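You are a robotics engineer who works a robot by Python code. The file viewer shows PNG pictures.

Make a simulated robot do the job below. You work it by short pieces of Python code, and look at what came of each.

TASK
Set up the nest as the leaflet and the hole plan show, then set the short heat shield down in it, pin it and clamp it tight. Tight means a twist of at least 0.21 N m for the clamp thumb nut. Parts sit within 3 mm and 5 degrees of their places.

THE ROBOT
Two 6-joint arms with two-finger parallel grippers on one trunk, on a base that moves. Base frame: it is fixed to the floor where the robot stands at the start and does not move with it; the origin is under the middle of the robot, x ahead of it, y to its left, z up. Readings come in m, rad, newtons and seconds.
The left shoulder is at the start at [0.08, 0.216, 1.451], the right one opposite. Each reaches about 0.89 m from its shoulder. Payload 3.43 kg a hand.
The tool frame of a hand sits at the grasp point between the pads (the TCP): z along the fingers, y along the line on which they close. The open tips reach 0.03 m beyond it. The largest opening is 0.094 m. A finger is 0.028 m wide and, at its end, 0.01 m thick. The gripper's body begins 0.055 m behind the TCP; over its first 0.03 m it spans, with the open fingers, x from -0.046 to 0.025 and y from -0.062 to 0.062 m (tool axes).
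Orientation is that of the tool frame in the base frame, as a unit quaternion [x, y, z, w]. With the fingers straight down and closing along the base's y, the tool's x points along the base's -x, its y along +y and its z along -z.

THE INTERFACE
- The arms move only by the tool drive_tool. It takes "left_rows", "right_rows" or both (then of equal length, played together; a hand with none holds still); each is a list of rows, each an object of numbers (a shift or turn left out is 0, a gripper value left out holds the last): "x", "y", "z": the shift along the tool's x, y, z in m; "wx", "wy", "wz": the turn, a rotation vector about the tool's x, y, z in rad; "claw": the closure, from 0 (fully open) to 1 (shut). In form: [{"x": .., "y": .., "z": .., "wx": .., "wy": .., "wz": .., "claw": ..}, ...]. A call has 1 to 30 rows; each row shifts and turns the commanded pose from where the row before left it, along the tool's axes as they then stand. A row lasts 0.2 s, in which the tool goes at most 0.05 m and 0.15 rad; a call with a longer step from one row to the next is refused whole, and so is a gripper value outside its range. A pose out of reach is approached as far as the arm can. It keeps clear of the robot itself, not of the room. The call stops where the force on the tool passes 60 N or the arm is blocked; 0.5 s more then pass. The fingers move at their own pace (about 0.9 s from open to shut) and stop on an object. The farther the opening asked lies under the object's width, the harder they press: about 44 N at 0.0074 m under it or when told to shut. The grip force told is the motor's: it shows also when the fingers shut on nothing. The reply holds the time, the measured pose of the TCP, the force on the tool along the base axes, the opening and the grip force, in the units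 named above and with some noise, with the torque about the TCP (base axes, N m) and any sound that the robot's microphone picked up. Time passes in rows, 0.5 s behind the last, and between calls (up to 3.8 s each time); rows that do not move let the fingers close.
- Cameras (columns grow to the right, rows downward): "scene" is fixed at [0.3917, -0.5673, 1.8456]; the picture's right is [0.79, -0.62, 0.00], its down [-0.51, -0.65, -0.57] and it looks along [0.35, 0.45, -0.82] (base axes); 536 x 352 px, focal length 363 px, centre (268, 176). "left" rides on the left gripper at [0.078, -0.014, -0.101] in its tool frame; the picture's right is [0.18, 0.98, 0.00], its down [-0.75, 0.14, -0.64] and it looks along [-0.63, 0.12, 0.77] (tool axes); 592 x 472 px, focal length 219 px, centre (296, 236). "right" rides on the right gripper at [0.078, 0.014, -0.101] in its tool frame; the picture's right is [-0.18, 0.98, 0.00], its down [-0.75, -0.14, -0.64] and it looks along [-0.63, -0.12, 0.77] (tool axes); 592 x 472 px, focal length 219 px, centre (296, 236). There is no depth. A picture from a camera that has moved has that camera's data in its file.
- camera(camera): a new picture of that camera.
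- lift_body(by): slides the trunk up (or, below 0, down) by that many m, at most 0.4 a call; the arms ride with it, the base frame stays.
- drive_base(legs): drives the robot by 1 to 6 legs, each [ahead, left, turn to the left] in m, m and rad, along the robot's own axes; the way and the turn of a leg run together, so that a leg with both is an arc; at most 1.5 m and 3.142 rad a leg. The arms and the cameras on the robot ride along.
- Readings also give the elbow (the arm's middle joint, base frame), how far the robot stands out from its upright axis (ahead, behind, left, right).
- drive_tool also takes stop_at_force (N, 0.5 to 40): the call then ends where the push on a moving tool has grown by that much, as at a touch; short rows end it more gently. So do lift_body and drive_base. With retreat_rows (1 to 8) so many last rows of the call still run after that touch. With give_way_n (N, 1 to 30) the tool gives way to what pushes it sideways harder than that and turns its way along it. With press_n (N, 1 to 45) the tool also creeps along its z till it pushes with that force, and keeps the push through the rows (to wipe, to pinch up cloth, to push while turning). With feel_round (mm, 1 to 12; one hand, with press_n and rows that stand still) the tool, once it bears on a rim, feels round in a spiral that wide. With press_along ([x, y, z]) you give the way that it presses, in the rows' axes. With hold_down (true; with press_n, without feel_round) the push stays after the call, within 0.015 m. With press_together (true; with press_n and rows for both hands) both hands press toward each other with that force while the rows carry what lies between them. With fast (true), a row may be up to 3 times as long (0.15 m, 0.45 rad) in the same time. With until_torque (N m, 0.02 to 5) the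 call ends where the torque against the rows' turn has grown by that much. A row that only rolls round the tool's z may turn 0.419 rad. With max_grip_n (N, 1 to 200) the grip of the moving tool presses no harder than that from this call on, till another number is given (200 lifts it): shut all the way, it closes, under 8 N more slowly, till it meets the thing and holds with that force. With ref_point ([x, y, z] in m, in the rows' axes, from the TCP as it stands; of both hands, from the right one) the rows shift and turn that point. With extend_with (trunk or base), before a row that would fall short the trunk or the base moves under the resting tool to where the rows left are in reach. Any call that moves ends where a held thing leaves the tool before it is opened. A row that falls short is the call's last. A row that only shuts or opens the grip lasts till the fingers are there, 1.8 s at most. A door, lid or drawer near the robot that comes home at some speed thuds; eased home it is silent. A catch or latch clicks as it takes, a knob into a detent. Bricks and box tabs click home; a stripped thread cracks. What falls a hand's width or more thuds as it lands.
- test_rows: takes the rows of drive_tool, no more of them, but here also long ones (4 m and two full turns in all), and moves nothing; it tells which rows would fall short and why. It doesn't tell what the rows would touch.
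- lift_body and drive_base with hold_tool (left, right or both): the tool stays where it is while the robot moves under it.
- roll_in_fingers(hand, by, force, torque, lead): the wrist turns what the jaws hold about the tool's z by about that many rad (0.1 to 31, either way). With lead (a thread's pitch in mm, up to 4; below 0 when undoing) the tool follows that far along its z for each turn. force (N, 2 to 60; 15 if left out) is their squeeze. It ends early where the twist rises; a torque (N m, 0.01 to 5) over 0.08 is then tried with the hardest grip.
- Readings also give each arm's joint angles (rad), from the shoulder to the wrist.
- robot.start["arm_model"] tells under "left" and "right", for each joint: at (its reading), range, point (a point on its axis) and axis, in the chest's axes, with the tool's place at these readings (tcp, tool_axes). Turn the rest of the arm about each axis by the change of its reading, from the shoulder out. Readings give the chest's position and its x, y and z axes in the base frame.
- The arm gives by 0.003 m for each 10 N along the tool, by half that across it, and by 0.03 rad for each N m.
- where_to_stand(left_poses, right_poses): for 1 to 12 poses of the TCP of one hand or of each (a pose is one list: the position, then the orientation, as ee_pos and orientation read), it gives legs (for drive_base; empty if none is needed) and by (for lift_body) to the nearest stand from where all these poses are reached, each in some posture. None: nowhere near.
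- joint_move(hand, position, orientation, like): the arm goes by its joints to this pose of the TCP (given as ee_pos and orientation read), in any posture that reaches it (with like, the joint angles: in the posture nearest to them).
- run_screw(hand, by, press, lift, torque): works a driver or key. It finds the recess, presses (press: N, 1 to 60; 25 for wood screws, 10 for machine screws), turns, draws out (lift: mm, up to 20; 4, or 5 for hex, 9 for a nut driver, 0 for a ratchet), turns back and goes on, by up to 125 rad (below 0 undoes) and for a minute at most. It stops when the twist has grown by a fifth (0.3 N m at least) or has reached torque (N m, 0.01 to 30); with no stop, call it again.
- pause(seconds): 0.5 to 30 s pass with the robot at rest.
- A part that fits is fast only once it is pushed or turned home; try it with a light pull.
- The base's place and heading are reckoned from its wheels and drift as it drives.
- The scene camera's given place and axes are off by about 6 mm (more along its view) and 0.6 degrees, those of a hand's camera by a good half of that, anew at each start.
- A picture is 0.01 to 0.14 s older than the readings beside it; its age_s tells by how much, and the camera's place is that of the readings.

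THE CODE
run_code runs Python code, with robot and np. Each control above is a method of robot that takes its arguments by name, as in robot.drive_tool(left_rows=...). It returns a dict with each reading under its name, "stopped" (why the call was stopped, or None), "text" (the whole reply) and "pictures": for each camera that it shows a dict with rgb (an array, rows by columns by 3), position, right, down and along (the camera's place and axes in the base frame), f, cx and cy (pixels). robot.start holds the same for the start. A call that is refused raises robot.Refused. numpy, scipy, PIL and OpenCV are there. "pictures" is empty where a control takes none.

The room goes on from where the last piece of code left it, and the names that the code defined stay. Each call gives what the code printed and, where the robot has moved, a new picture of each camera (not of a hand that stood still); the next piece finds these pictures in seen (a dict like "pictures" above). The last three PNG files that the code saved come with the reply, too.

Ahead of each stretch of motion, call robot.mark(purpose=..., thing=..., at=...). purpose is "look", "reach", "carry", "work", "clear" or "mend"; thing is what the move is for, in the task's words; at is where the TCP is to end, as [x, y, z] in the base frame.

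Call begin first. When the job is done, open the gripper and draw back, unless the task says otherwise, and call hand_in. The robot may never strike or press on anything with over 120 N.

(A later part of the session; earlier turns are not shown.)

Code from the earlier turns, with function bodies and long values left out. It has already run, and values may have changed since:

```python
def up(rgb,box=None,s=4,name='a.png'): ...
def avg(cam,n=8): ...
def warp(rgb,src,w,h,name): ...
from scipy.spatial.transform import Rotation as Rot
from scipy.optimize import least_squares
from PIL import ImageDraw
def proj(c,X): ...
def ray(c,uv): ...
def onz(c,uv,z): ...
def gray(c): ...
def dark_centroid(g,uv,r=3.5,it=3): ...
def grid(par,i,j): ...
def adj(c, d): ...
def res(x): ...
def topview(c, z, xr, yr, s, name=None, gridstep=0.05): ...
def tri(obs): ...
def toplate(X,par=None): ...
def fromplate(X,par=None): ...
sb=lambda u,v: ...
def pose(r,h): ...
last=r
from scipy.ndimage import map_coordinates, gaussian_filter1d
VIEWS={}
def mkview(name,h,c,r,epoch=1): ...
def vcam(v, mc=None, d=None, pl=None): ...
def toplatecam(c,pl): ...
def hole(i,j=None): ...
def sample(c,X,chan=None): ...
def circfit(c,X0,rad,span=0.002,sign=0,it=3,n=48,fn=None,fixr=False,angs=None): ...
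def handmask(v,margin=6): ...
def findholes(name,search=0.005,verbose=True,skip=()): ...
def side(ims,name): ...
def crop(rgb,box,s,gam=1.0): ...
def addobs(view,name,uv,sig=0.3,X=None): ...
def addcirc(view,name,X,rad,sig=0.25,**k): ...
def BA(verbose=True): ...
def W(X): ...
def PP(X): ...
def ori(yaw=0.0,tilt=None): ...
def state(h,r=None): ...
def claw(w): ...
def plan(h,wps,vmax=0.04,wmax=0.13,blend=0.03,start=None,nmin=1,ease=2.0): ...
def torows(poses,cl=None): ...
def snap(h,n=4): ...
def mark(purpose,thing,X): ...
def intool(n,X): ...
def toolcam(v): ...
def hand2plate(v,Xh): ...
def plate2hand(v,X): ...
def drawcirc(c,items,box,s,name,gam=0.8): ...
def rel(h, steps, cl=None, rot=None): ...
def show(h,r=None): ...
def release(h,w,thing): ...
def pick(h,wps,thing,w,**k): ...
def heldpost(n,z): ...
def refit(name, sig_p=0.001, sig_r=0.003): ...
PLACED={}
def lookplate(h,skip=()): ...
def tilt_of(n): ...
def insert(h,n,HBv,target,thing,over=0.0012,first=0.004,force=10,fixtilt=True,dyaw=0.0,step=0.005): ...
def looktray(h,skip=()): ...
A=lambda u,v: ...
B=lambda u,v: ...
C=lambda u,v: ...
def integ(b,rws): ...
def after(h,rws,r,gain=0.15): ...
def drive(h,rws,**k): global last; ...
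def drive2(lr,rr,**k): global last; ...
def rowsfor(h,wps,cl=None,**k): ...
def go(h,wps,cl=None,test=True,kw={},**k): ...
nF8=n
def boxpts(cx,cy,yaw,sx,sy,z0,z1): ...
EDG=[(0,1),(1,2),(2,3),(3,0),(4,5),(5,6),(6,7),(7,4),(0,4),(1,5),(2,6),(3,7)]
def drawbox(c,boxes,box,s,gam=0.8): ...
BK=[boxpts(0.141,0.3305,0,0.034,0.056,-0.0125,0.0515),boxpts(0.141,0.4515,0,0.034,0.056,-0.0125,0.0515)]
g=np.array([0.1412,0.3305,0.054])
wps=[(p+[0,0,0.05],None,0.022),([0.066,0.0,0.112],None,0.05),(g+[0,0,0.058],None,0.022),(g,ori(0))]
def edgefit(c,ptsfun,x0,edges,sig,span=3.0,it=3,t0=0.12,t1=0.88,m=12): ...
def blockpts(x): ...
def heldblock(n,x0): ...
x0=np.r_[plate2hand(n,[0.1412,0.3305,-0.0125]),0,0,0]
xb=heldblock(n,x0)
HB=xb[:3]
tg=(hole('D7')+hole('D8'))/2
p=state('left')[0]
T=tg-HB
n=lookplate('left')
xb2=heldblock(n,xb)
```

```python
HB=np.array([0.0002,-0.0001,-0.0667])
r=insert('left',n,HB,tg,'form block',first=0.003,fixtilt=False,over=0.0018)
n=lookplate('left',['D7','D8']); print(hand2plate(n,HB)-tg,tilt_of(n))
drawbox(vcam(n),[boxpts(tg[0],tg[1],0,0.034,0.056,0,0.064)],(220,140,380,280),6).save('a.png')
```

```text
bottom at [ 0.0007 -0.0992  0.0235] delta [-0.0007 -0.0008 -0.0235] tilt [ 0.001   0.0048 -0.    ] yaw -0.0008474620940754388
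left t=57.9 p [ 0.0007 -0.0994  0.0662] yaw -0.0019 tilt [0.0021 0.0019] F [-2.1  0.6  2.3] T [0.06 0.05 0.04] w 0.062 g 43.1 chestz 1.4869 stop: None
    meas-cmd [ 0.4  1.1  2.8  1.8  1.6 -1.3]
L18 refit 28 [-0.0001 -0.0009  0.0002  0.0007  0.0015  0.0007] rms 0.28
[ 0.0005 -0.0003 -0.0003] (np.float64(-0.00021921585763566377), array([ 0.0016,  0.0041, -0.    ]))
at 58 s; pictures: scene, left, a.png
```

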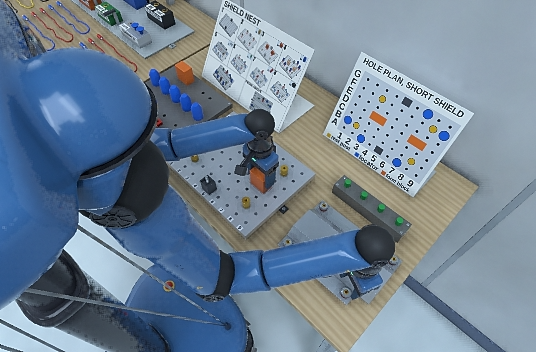

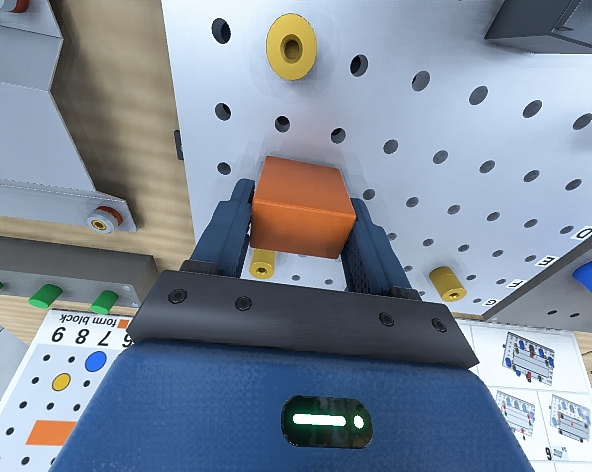

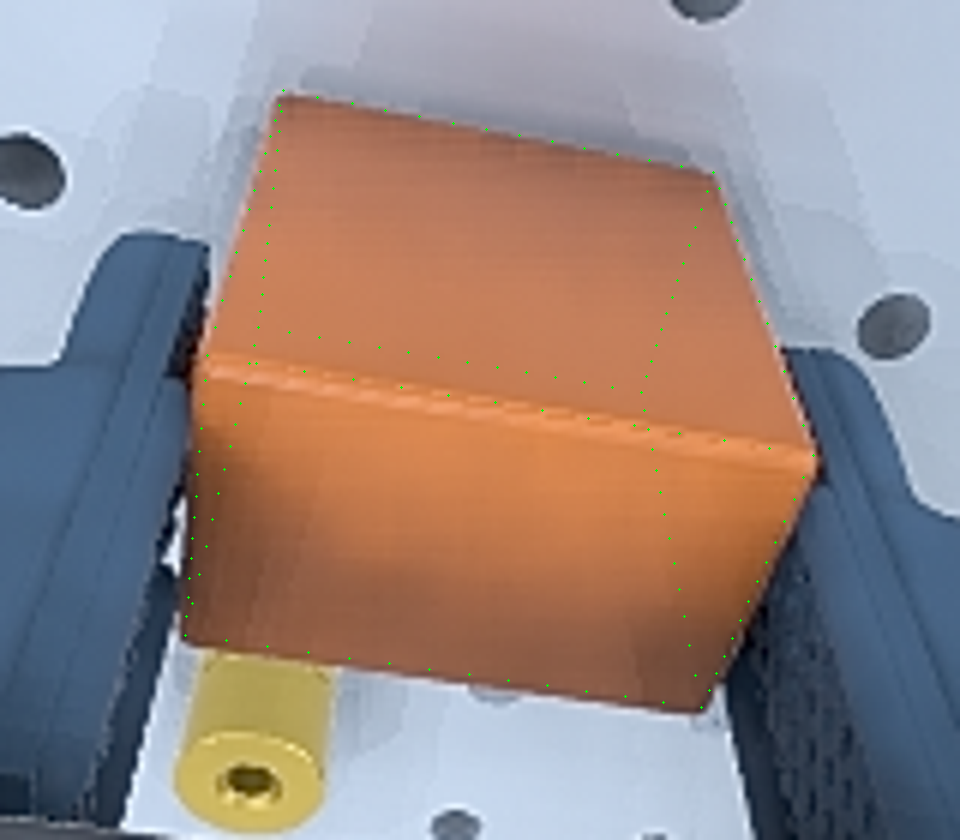

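```python
PLACED['D7']=PLACED['D8']='block'
release('left',0.076,'form block')
p=state('left')[0]; g=np.array([0.1412,0.4512,0.054])
pick('left',[(p+[0,0,0.052],None,0.018),(g+[0,0,0.056],None,0.022),(g,ori(0))],'form block',0.076,vmax=0.045)
n=snap('left')
def heldblock(n,x0):
    tc=toolcam(n); x,rms,m=edgefit(tc,blockpts,x0,[(0,1),(6,7),(0,4),(1,5)],[.003,.001,.00005,.005,.01,.01])
    print('held block',x,rms,m); drawbox(tc,[blockpts(x)],(220,140,380,280),6).save('a.png'); return x
x0=np.r_[plate2hand(n,[0.1412,0.4512,-0.0125]),0,0,0]; print(x0); xb=heldblock(n,x0)
print('ref'); heldblock('L18',np.r_[HB,0,0,0]); heldblock(n,x0)
```

```text
left t=59.5 p [ 0.001  -0.0995  0.066 ] yaw -0.0019 tilt [0.0022 0.0039] F [0.5 0.5 0.2] T [-0.02 -0.02 -0.03] w 0.0761 g 0.1 chestz 1.4862 stop: None
    meas-cmd [ 0.7  1.   2.6  1.9  3.6 -1.3]
left t=63.9 p [0.141  0.4544 0.0545] yaw 0.0001 tilt [0.0022 0.0039] F [ 0.3 -0.3  0.9] T [0.03 0.02 0.01] w 0.0761 g 0.0 chestz 1.4862 stop: None
    meas-cmd [-0.2  3.2  0.5  2.2  3.9  0.1]
left t=65.2 p [0.1416 0.4534 0.0551] yaw -0.0019 tilt [-0.0019  0.0021] F [ 1.1 -2.3  1.8] T [-0.05 -0.02 -0.04] w 0.0622 g 43.6 chestz 1.4862 stop: None
    meas-cmd [ 0.4  1.7  1.  -2.2  1.5 -1.9]
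[-0.0002 -0.002  -0.0676  0.      0.      0.    ]
held block [-0.0014 -0.0004 -0.0652 -0.0034 -0.0017  0.0175] 0.34656767535895966 48
ref
held block [-0.0001  0.0001 -0.0666  0.0006  0.0125  0.0124] 0.5046310733619981 48
held block [-0.0014 -0.0004 -0.0652 -0.0034 -0.0017  0.0175] 0.34656767535895966 48
at 65 s; pictures: scene, left, a.png
```

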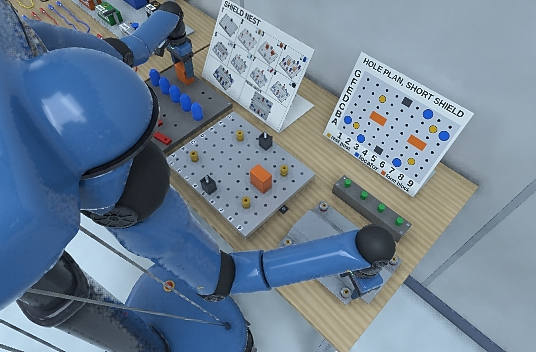

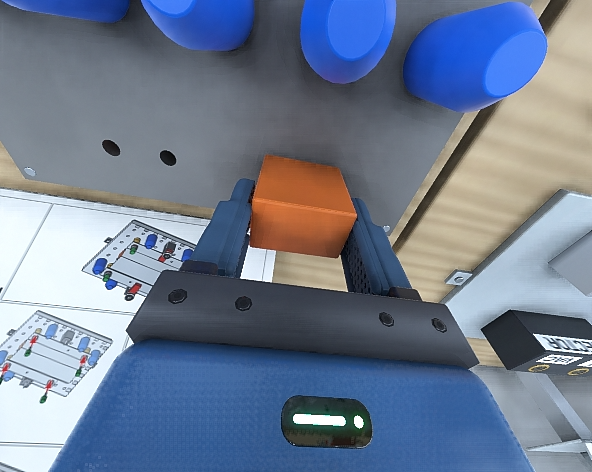

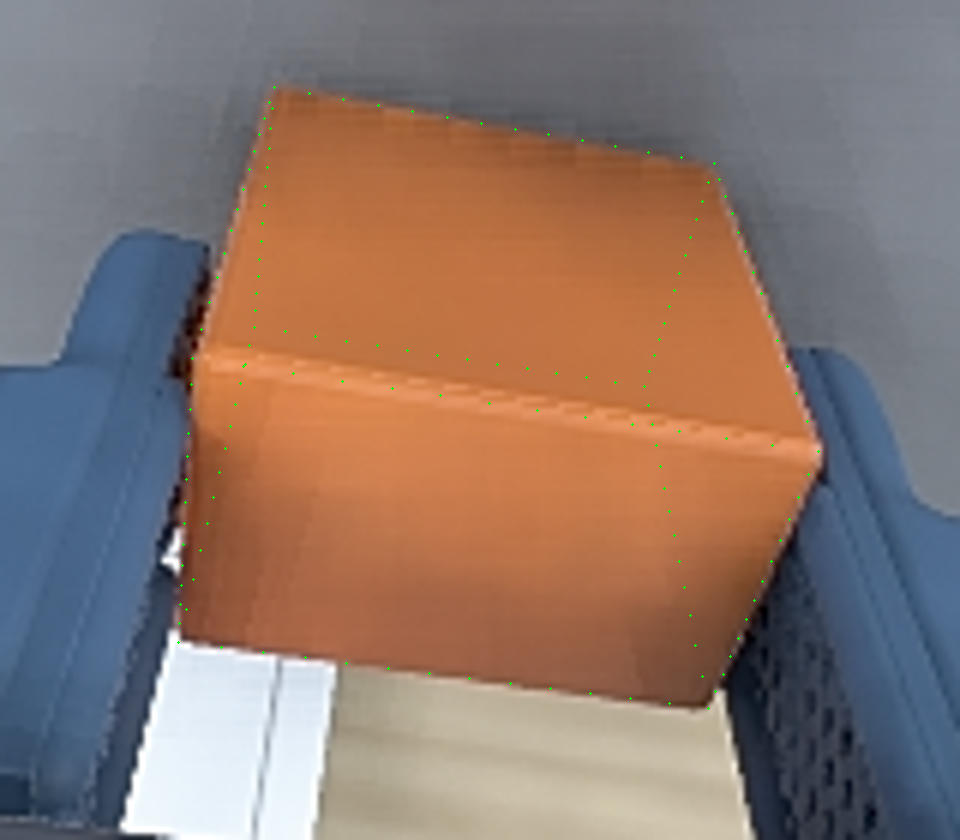

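```python
HB=np.array([-0.0006,-0.0003,-0.0672]); tg=(hole('D3')+hole('D4'))/2
mark('carry','form block',tg-HB)
p=state('left')[0]; T=tg-HB
go('left',[(p+[0,0,0.07],None,0.04),([0.112,0.22,0.128],None,0.06),(T+[0.0,0,0.05],None,0.022),(T+[0,0,0.024],ori(0))],vmax=0.042)
n=lookplate('left'); xb2=heldblock(n,np.r_[HB,0,0,0]); print(hand2plate(n,HB)-tg,tilt_of(n))
```

```text
left t=69.0 p [0.0007 0.0618 0.0903] yaw -0.0019 tilt [0.0001 0.002 ] F [-0.6 -0.7 -1.1] T [ 0.01 -0.    0.  ] w 0.0622 g 43.8 chestz 1.4862 stop: None
    meas-cmd [ 0.1  1.5 -0.9  0.1  2.  -1.9]
L20 refit 27 [-0.0004 -0.0009  0.0015  0.0005  0.0023  0.0002] rms 0.23
held block [-0.0008 -0.0004 -0.0662 -0.0024  0.0065  0.0162] 0.541233082257672 48
[-0.0009  0.0006  0.0246] (np.float64(-0.0007694777091590408), array([-0.0003,  0.0068,  0.    ]))
at 69 s; pictures: scene, left, a.png
```

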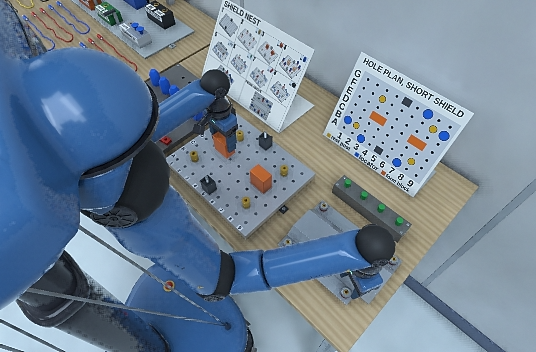

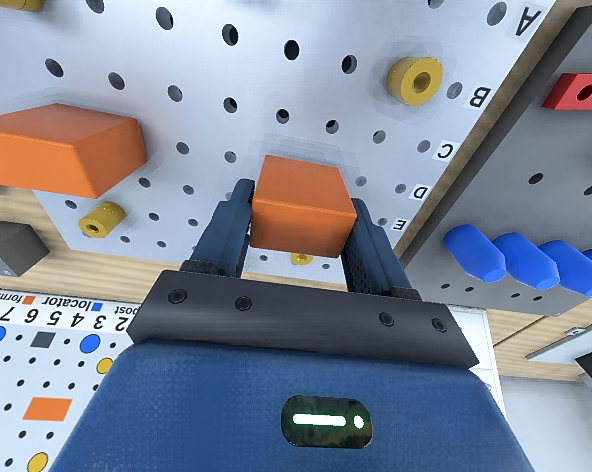

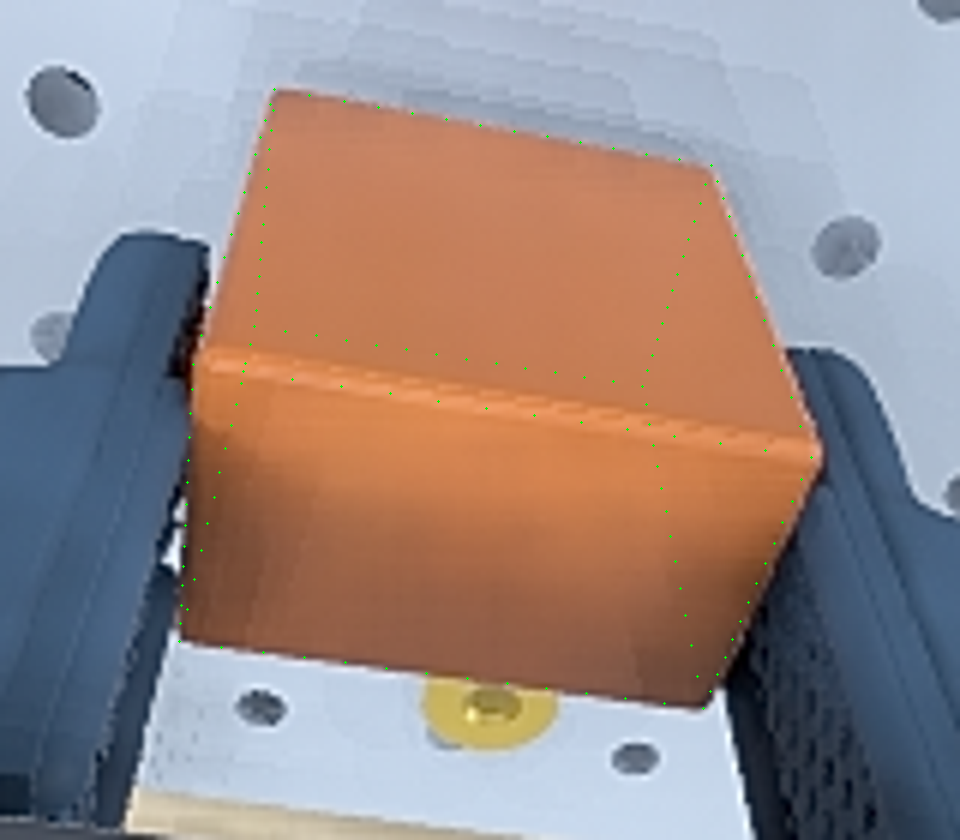

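```python
r=insert('left',n,HB,tg,'form block',first=0.003,fixtilt=False,over=0.0018)
n=lookplate('left',['D3','D4']); print(hand2plate(n,HB)-tg,tilt_of(n)); PLACED['D3']=PLACED['D4']='block'
LOCY=[0.5158-0.06225*k for k in range(5)]
LOC=[np.array([0.0504,y,0]) for y in LOCY]
def locitems(X,z0,rb=0.019,hc=0.045,ht=0.061): return [(X+[0,0,z0],rb),(X+[0,0,z0+hc],rb),(X+[0,0,z0+ht],0.010)]
it=sum([locitems(X,-0.0125) for X in LOC],[])
drawcirc(vcam('L7'),it,(470,150,592,280),9,'a.png')
drawcirc(vcam('L1'),it,(0,80,340,220),4.5,'b.png')
drawcirc(vcam('L3'),it,(0,210,220,340),7,'c.png')
```

```text
bottom at [-0.0009  0.0606  0.0246] delta [ 0.0009 -0.0006 -0.0246] tilt [-0.0003  0.0068  0.    ] yaw -0.0007694777091590408
left t=70.7 p [0.0002 0.0606 0.0674] yaw -0.0019 tilt [0.0044 0.0057] F [0.4 0.8 3. ] T [ 0.14  0.03 -0.04] w 0.0622 g 43.7 chestz 1.4862 stop: None
    meas-cmd [-1.3  0.7  2.7  4.3  5.4 -1.6]
L21 refit 23 [ 0.0007 -0.0005 -0.0011 -0.0009  0.0008 -0.0011] rms 0.21
[-0.0002 -0.0001 -0.0009] (np.float64(-0.0009593003748616344), array([ 0.003 ,  0.0069, -0.    ]))
at 71 s; pictures: scene, left, a.png, b.png, c.png
```

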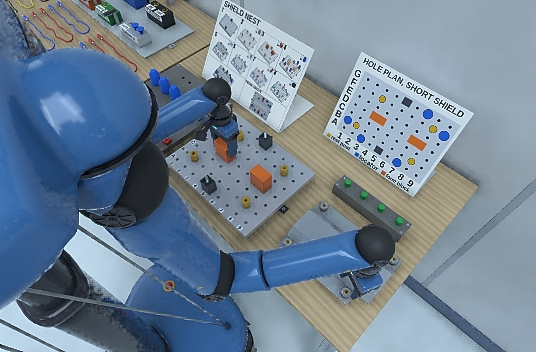

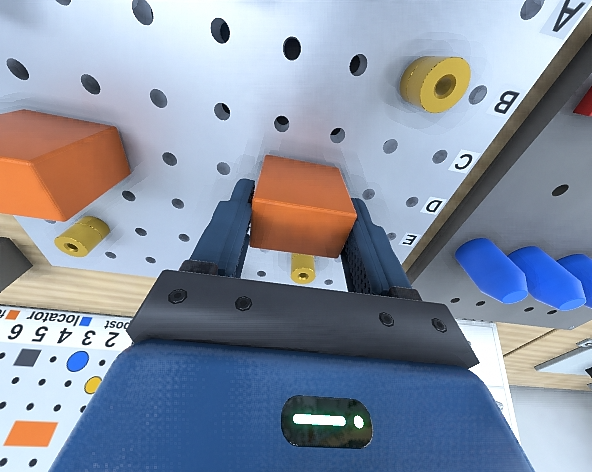

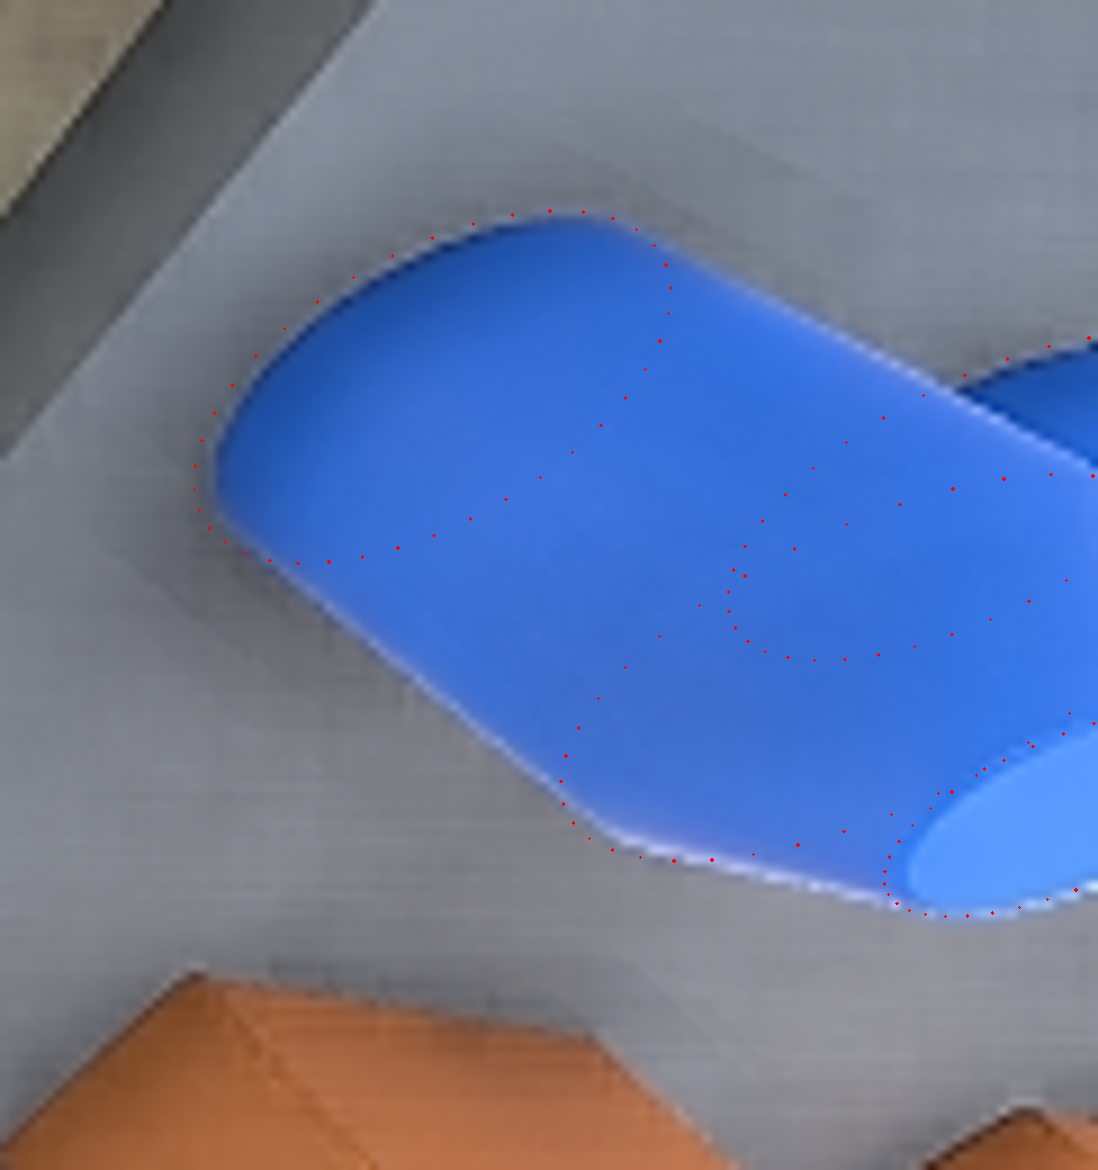

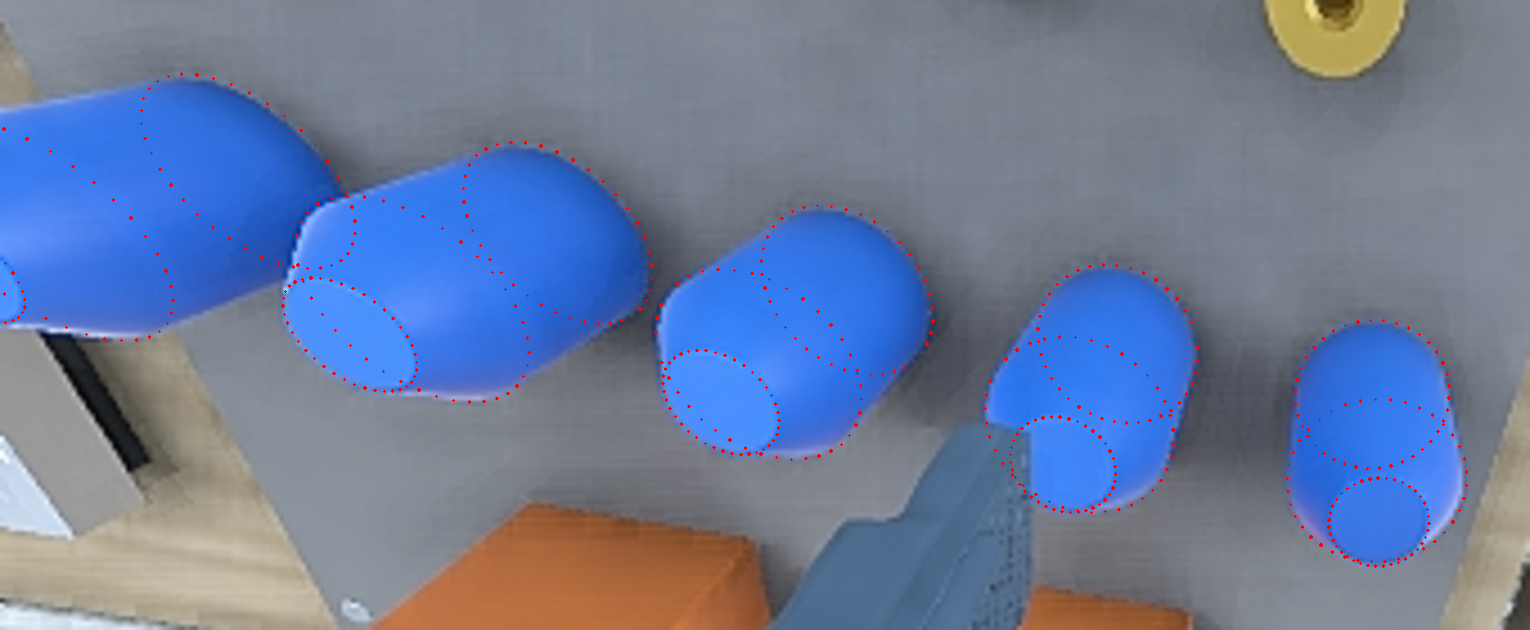

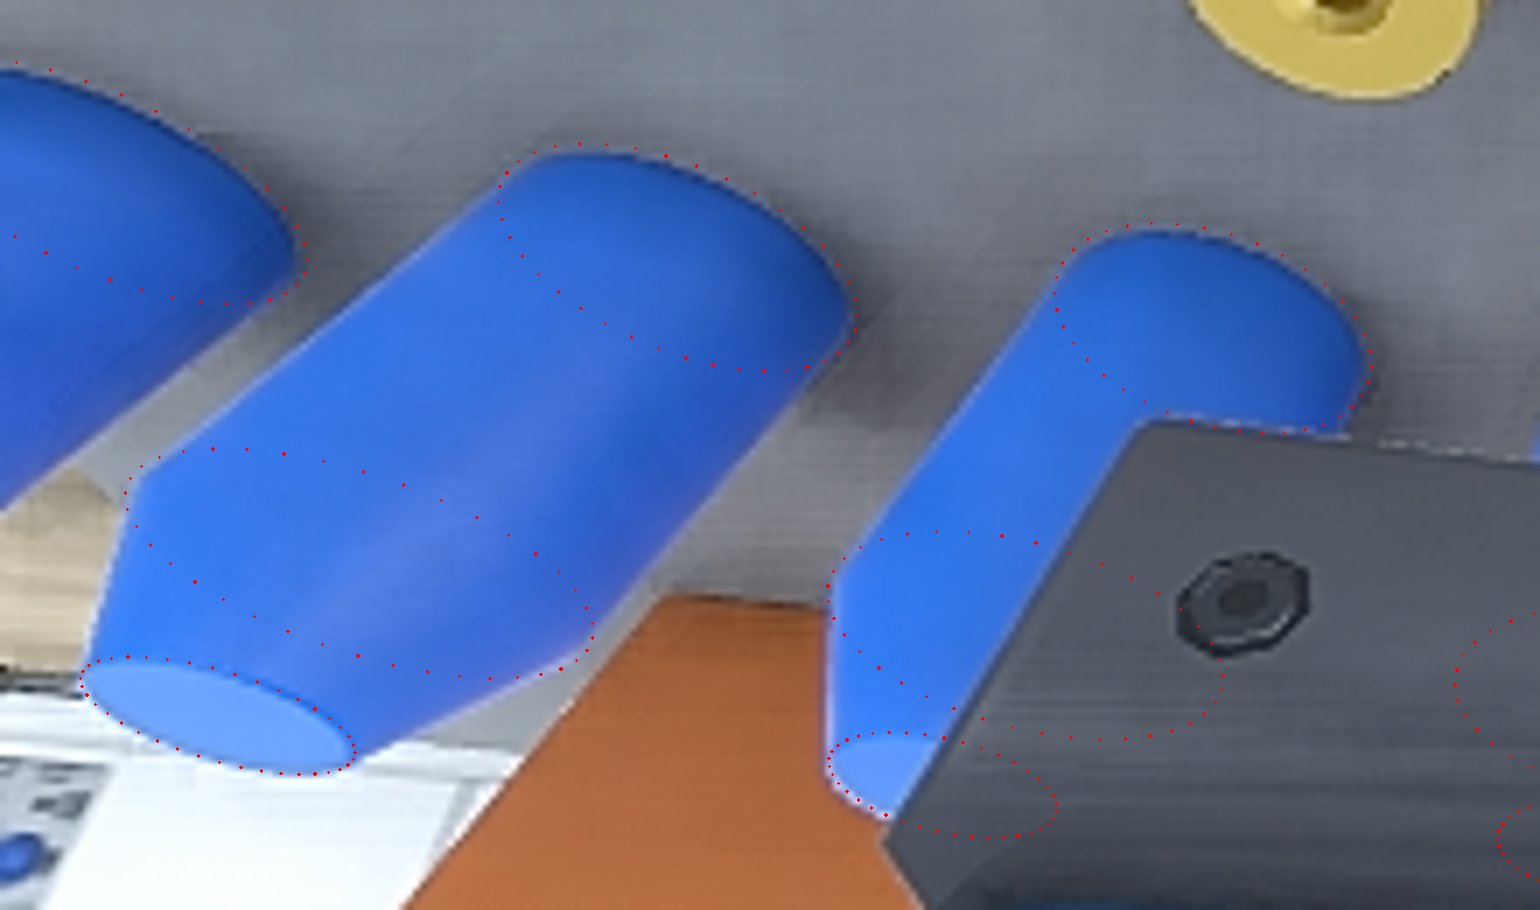

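```python
Y90=-np.pi/2
def heldloc(n,z,x0=(0,0)):
    tc=toolcam(n); X=np.array([x0[0],x0[1],z])
    ft=circfit(tc,X+[0,0,0.061],0.0097,span=0.003,fixr=True,fn=lambda s:s[...,1],sign=-1)
    fb=circfit(tc,X,0.0185,span=0.003,fixr=True,angs=np.radians(np.linspace(135,235,24)),fn=lambda s:s[...,2]-s[...,0],sign=-1)
    print('held top',ft['X'],round(ft['rms'],5),'bottom',fb['X'],round(fb['rms'],5))
    drawcirc(tc,[(ft['X'],0.0097),(fb['X'],0.0185)],(250,150,360,285),7,'a.png')
    return ft['X'],fb['X']
release('left',0.076,'form block')
p=state('left')[0]; g=LOC[4]+[0,0,0.0375]
mark('reach','locator',g)
go('left',[(p+[0,0,0.041],ori(0),0.006),(g+[0,0,0.062],ori(Y90),0.015),(g,ori(Y90))],cl=lambda k,n:claw(0.076) if k<4 else claw(0.056),vmax=0.04,wmax=0.14)
drive('left',[{'claw':1.0}])
n=looktray('left'); Xh=plate2hand(n,LOC[4]+[0,0,-0.0125]); print(Xh); t,b=heldloc(n,Xh[2])
```

```text
left t=71.5 p [0.0002 0.0593 0.0647] yaw -0.0019 tilt [0. 0.] F [-0.1  0.  -0.3] T [-0.    0.05 -0.01] w 0.0757 g 0.0 chestz 1.4861 stop: None
    meas-cmd [-1.3 -0.6  0.  -0.  -0.3 -1.6]
left t=75.7 p [0.0487 0.2674 0.0378] yaw -1.5660 tilt [0. 0.] F [-0.6  0.4  0.1] T [-0.   -0.02 -0.05] w 0.0558 g 0.1 chestz 1.4862 stop: None
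    meas-cmd [-1.7  0.6  0.3  0.  -0.   4.8]
left t=76.6 p [0.0488 0.2672 0.038 ] yaw -1.5660 tilt [0. 0.] F [-0.   0.6  0.2] T [ 0.04 -0.01  0.  ] w 0.0359 g 43.9 chestz 1.4861 stop: None
    meas-cmd [-1.3  0.3  0.5  0.  -0.   4.1]
L22 refit 6 [ 0.0006  0.0003  0.0004 -0.0003 -0.0008  0.0002] rms 0.57
[ 0.0007  0.0009 -0.0509]
held top [-0.0008  0.0002  0.0101] 0.00131 bottom [ 0.0007  0.0001 -0.0509] 4e-05
at 77 s; pictures: scene, left, a.png
```

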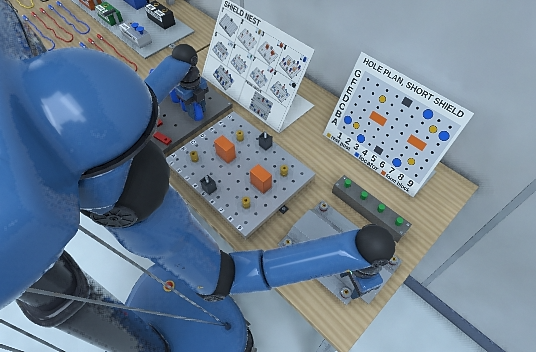

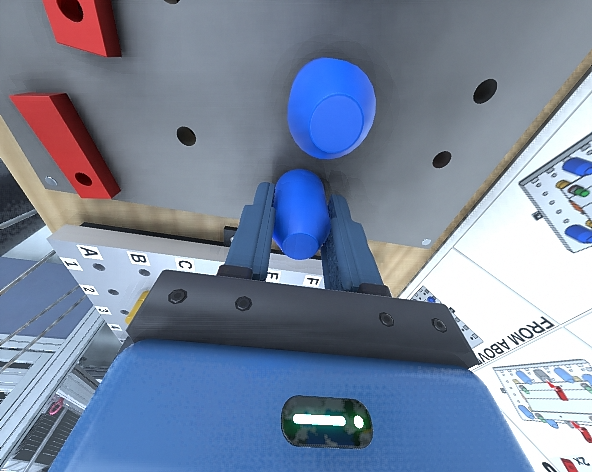

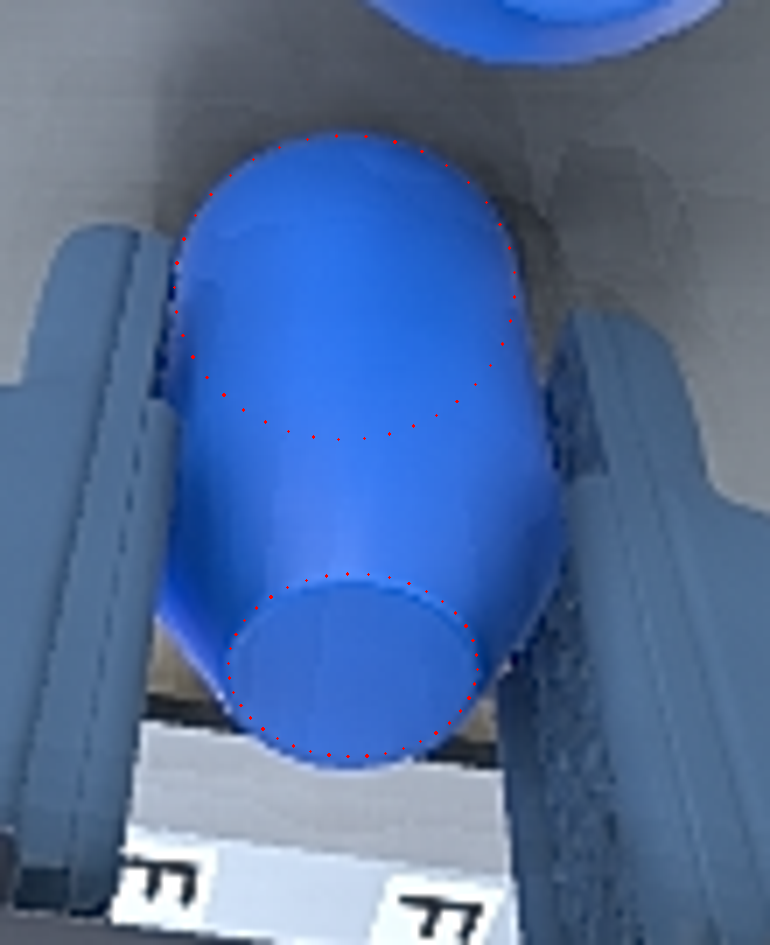

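```python
def tcpfor(X,HBv,yaw): return np.asarray(X)-Rot.from_euler('z',yaw).apply(HBv)
HB=np.array([0.0006,0.0001,-0.0509]); T=tcpfor(hole('F9'),HB,Y90)
mark('carry','locator',T)
p=state('left')[0]
go('left',[(p+[0,0,0.082],None,0.04),([0.06,-0.04,0.12],None,0.05),(T+[0,0,0.066],None,0.018),(T+[0,0,0.024],ori(Y90))],vmax=0.042)
n=lookplate('left'); t,b=heldloc(n,HB[2]); print(hand2plate(n,HB)-hole('F9'),tilt_of(n))
```

```text
left t=80.5 p [ 0.0795 -0.1579  0.0758] yaw -1.5660 tilt [0. 0.] F [-0.9 -0.6 -0.6] T [-0.01 -0.03  0.  ] w 0.0359 g 44.0 chestz 1.4862 stop: None
    meas-cmd [-0.4  1.5  0.9  0.  -0.   4.8]
L23 refit 9 [ 0.0005 -0.0002 -0.0002  0.     -0.0008 -0.0019] rms 0.19
held top [-0.0006  0.0004  0.0101] 0.00154 bottom [ 0.0007  0.0004 -0.0509] 6e-05
[0.0001 0.0013 0.0247] (np.float64(-1.567038331989693), array([ 0.0017, -0.0006, -0.    ]))
at 80 s; pictures: scene, left, a.png
```

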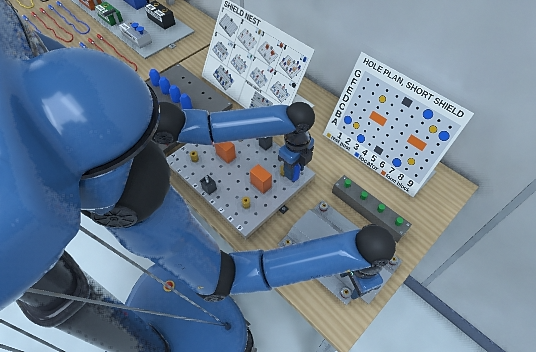

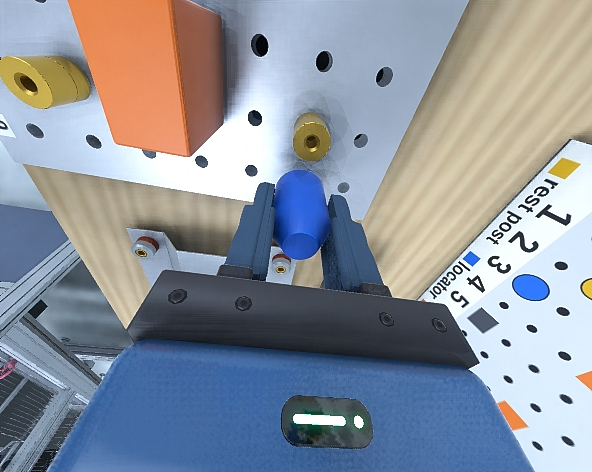

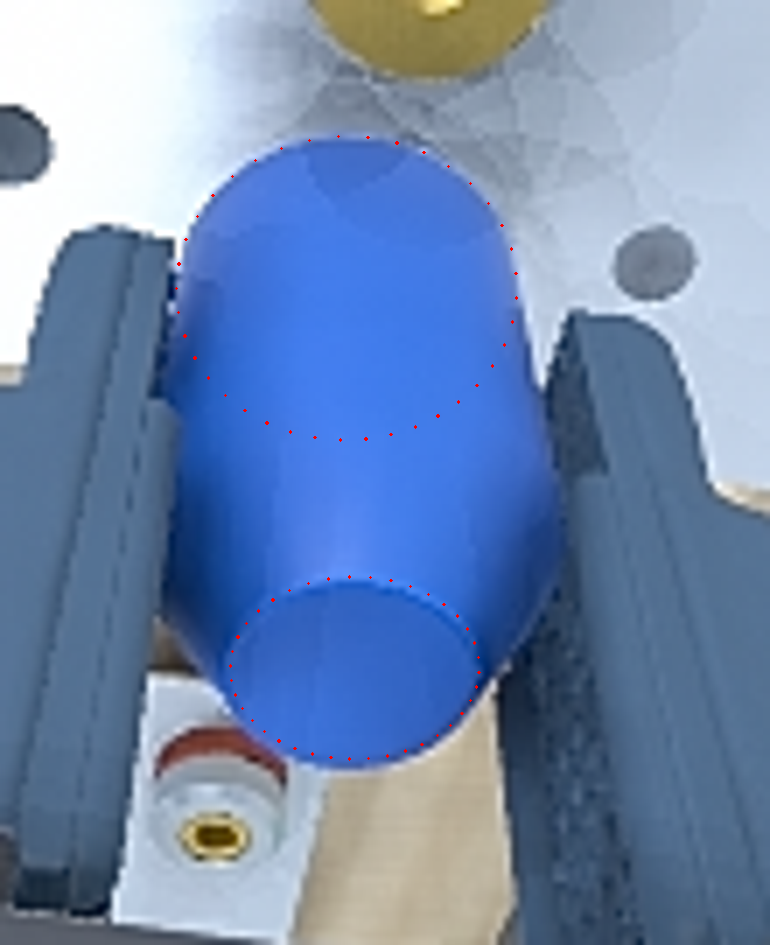

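```python
HB=np.array([0.0004,0.0002,-0.0509])
r=insert('left',n,HB,hole('F9'),'locator',first=0.003,fixtilt=False,over=0.0018)
n=lookplate('left',['F9']); t,b=heldloc(n,HB[2]); print(hand2plate(n,HB)-hole('F9'),tilt_of(n))
```

```text
bottom at [ 0.0802 -0.1585  0.0247] delta [-0.0002 -0.0015 -0.0247] tilt [ 0.0017 -0.0006 -0.    ] yaw -1.567038331989693
left t=82.2 p [ 0.0793 -0.1607  0.0509] yaw -1.5660 tilt [ 0.0013 -0.0015] F [ 1.9  0.2 -0.5] T [ 0.01 -0.05  0.03] w 0.0359 g 44.3 chestz 1.4862 stop: None
    meas-cmd [-0.3  0.   2.4  1.3 -1.5  4.1]
L24 refit 7 [ 0.0001  0.0006 -0.0006  0.0003 -0.0009 -0.0012] rms 0.13
held top [-0.0005  0.0001  0.0101] 0.00128 bottom [ 0.0013 -0.0002 -0.0509] 0.00091
[-0.0003 -0.0004 -0.0006] (np.float64(-1.5669888592039591), array([ 0.0021, -0.0012, -0.    ]))
at 82 s; pictures: scene, left, a.png
```

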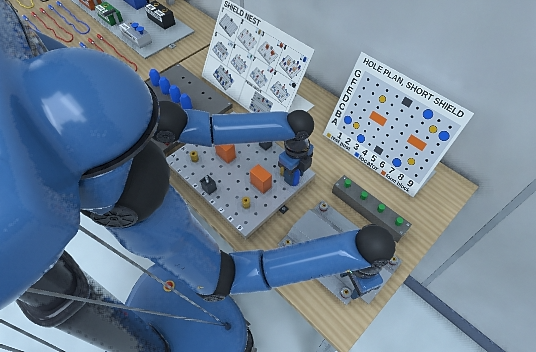

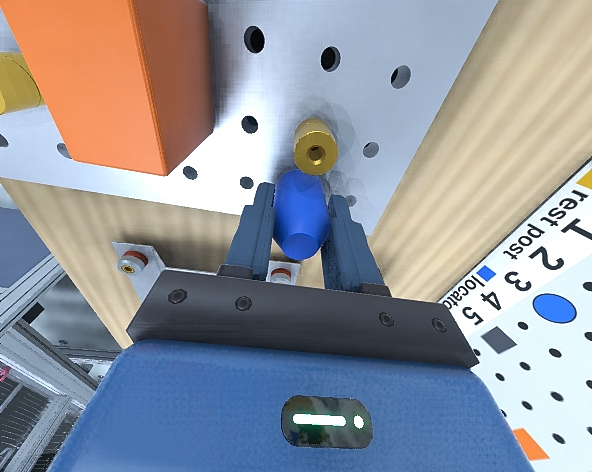

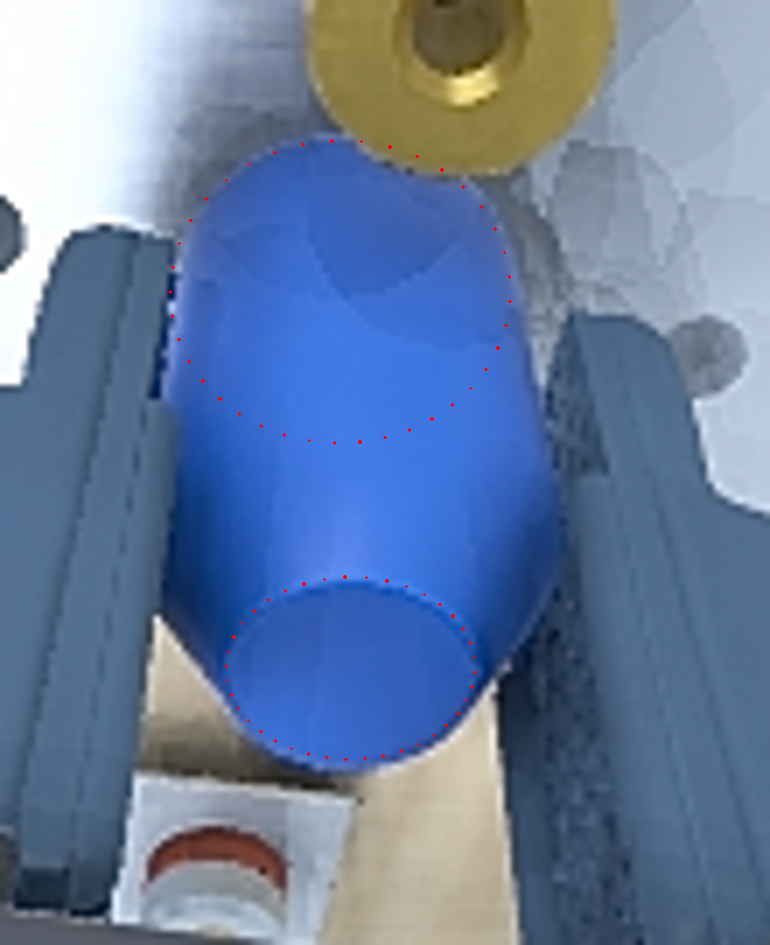

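```python
PLACED['F9']='loc'
def fetchloc(k,up=0.056,via=[]):
    global n,HB
    release('left',0.054,'locator')
    p=state('left')[0]; g=LOC[k]+[0,0,0.0375]
    pick('left',[(p+[0,0,up],None,0.018)]+via+[(g+[0,0,0.062],None,0.02),(g,ori(Y90))],'locator',0.054,vmax=0.045)
    n=looktray('left'); Xh=plate2hand(n,LOC[k]+[0,0,-0.0125]); print(Xh); t,b=heldloc(n,Xh[2])
    HB=np.array([b[0]-0.0003,0.0002,Xh[2]]); print('HB',HB)
fetchloc(3,via=[([0.066,0.0,0.11],None,0.04)])
assert 0.034<last['left_grip_width']<0.038
T=tcpfor(hole('G7'),HB,Y90); mark('carry','locator',T); p=state('left')[0]
go('left',[(p+[0,0,0.082],None,0.04),([0.064,0.0,0.12],None,0.04),(T+[0,0,0.06],None,0.022),(T+[0,0,0.024],ori(Y90))],vmax=0.042)
n=lookplate('left'); t,b=heldloc(n,HB[2]); print(hand2plate(n,HB)-hole('G7'),tilt_of(n))
```

```text
left t=83.0 p [ 0.0795 -0.1608  0.0504] yaw -1.5660 tilt [ 0.0013 -0.0015] F [-0.4 -0.1 -0.6] T [ 0.03 -0.03 -0.01] w 0.0541 g 0.0 chestz 1.4861 stop: None
    meas-cmd [-0.1 -0.1  1.5  1.1 -1.3  3.5]
left t=87.3 p [0.0506 0.3298 0.0364] yaw -1.5660 tilt [ 0.0013 -0.0015] F [-0.2  0.8  0.4] T [ 0.04 -0.02  0.  ] w 0.0541 g 0.0 chestz 1.4862 stop: None
    meas-cmd [ 0.2  0.7 -1.1  1.3 -1.5  4.8]
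left t=89.0 p [0.0503 0.3302 0.0368] yaw -1.5731 tilt [ 0.0013 -0.0015] F [-0.  -0.3  0.2] T [-0.04 -0.01  0.01] w 0.0361 g 43.6 chestz 1.4862 stop: None
    meas-cmd [-0.1  1.  -0.5  1.1 -1.3 -3.1]
L25 refit 4 [-0.0001  0.0009 -0.0002 -0.001  -0.0007 -0.0002] rms 0.34
[ 0.0021  0.     -0.0491]
held top [-0.0001  0.0001  0.0119] 0.00125 bottom [ 0.0018  0.     -0.0491] 5e-05
HB [ 0.0015  0.0002 -0.0491]
left t=92.8 p [ 0.1204 -0.0798  0.0743] yaw -1.5731 tilt [ 0.0013 -0.0015] F [ 0.2  0.7 -0.8] T [ 0.01 -0.    0.02] w 0.0361 g 43.7 chestz 1.4862 stop: None
    meas-cmd [ 0.6 -1.3  1.2  1.3 -1.5 -2.3]
L26 refit 13 [-0.0003  0.0005 -0.0006  0.0012 -0.001   0.    ] rms 0.26
held top [-0.0003  0.      0.0119] 0.00121 bottom [ 0.0019  0.0002 -0.0491] 0.00011
[ 0.0003 -0.0006  0.0245] (np.float64(-1.5723828852865953), array([ 0.0038, -0.0008, -0.    ]))
at 93 s; pictures: scene, left, a.png
```

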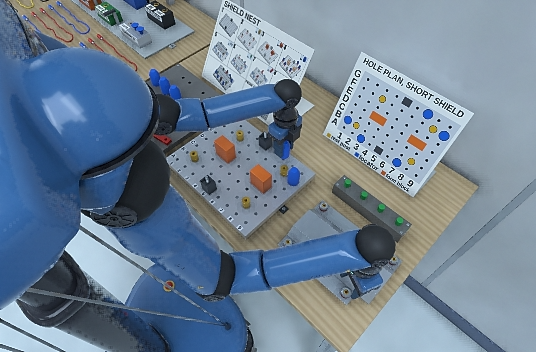

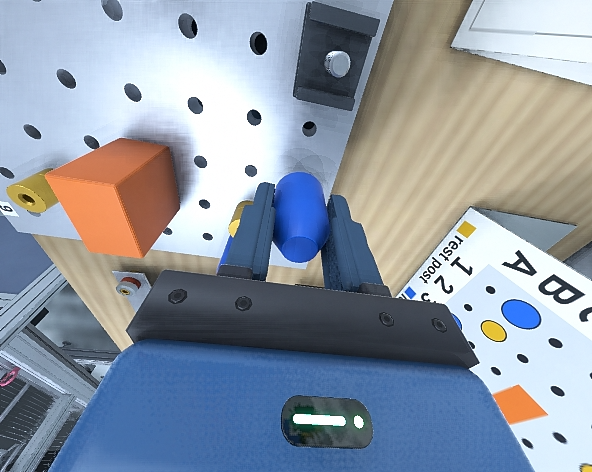

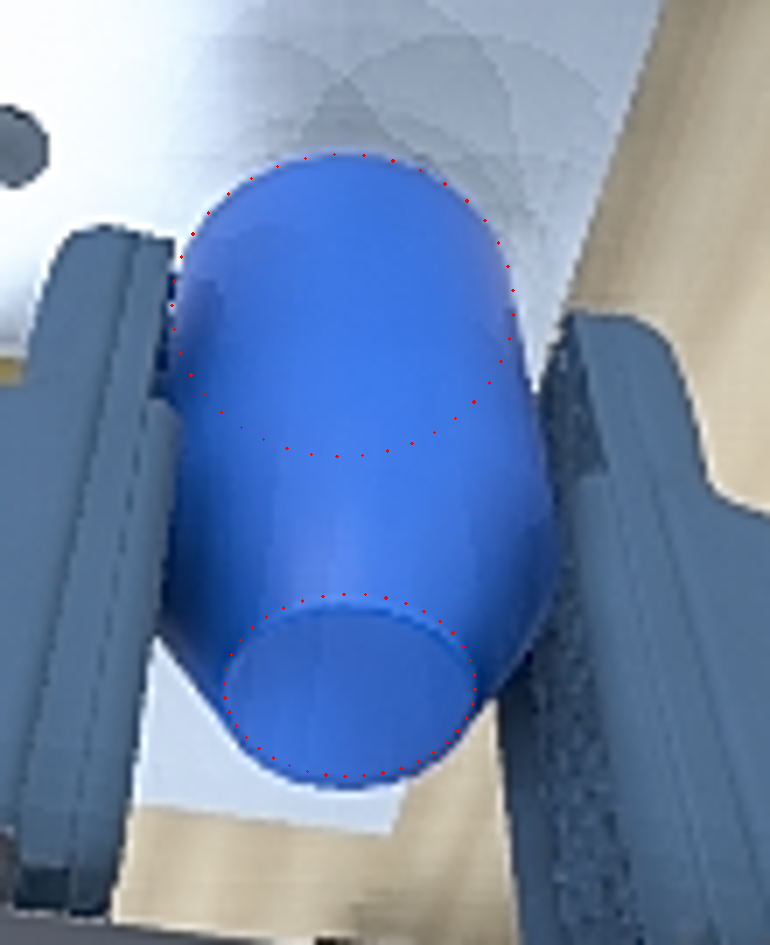

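```python
nG7=n
r=insert('left',n,HB,hole('G7'),'locator',first=0.003,fixtilt=False,over=0.0018)
n=lookplate('left',['G7']); print(hand2plate(n,HB)-hole('G7'),tilt_of(n))
up(VIEWS[nG7]['rgb'],(280,0,400,120),9,'a.png')
```

```text
bottom at [ 0.1203 -0.0806  0.0245] delta [-0.0003  0.0006 -0.0245] tilt [ 0.0038 -0.0008 -0.    ] yaw -1.5723828852865953
left t=94.6 p [ 0.1196 -0.0763  0.0492] yaw -1.5731 tilt [-0.0002 -0.0028] F [-0.2 -0.8  6.4] T [-0.02  0.06  0.  ] w 0.0361 g 43.8 chestz 1.4862 stop: None
    meas-cmd [ 0.1  1.9  2.2 -0.4 -2.6 -2. ]
L27 refit 13 [ 0.0002 -0.0021 -0.      0.0016 -0.0007 -0.0011] rms 0.22
[-0.0002  0.0002  0.    ] (np.float64(-1.5725295948773923), array([ 0.0024, -0.0019, -0.    ]))
at 95 s; pictures: scene, left, a.png
```

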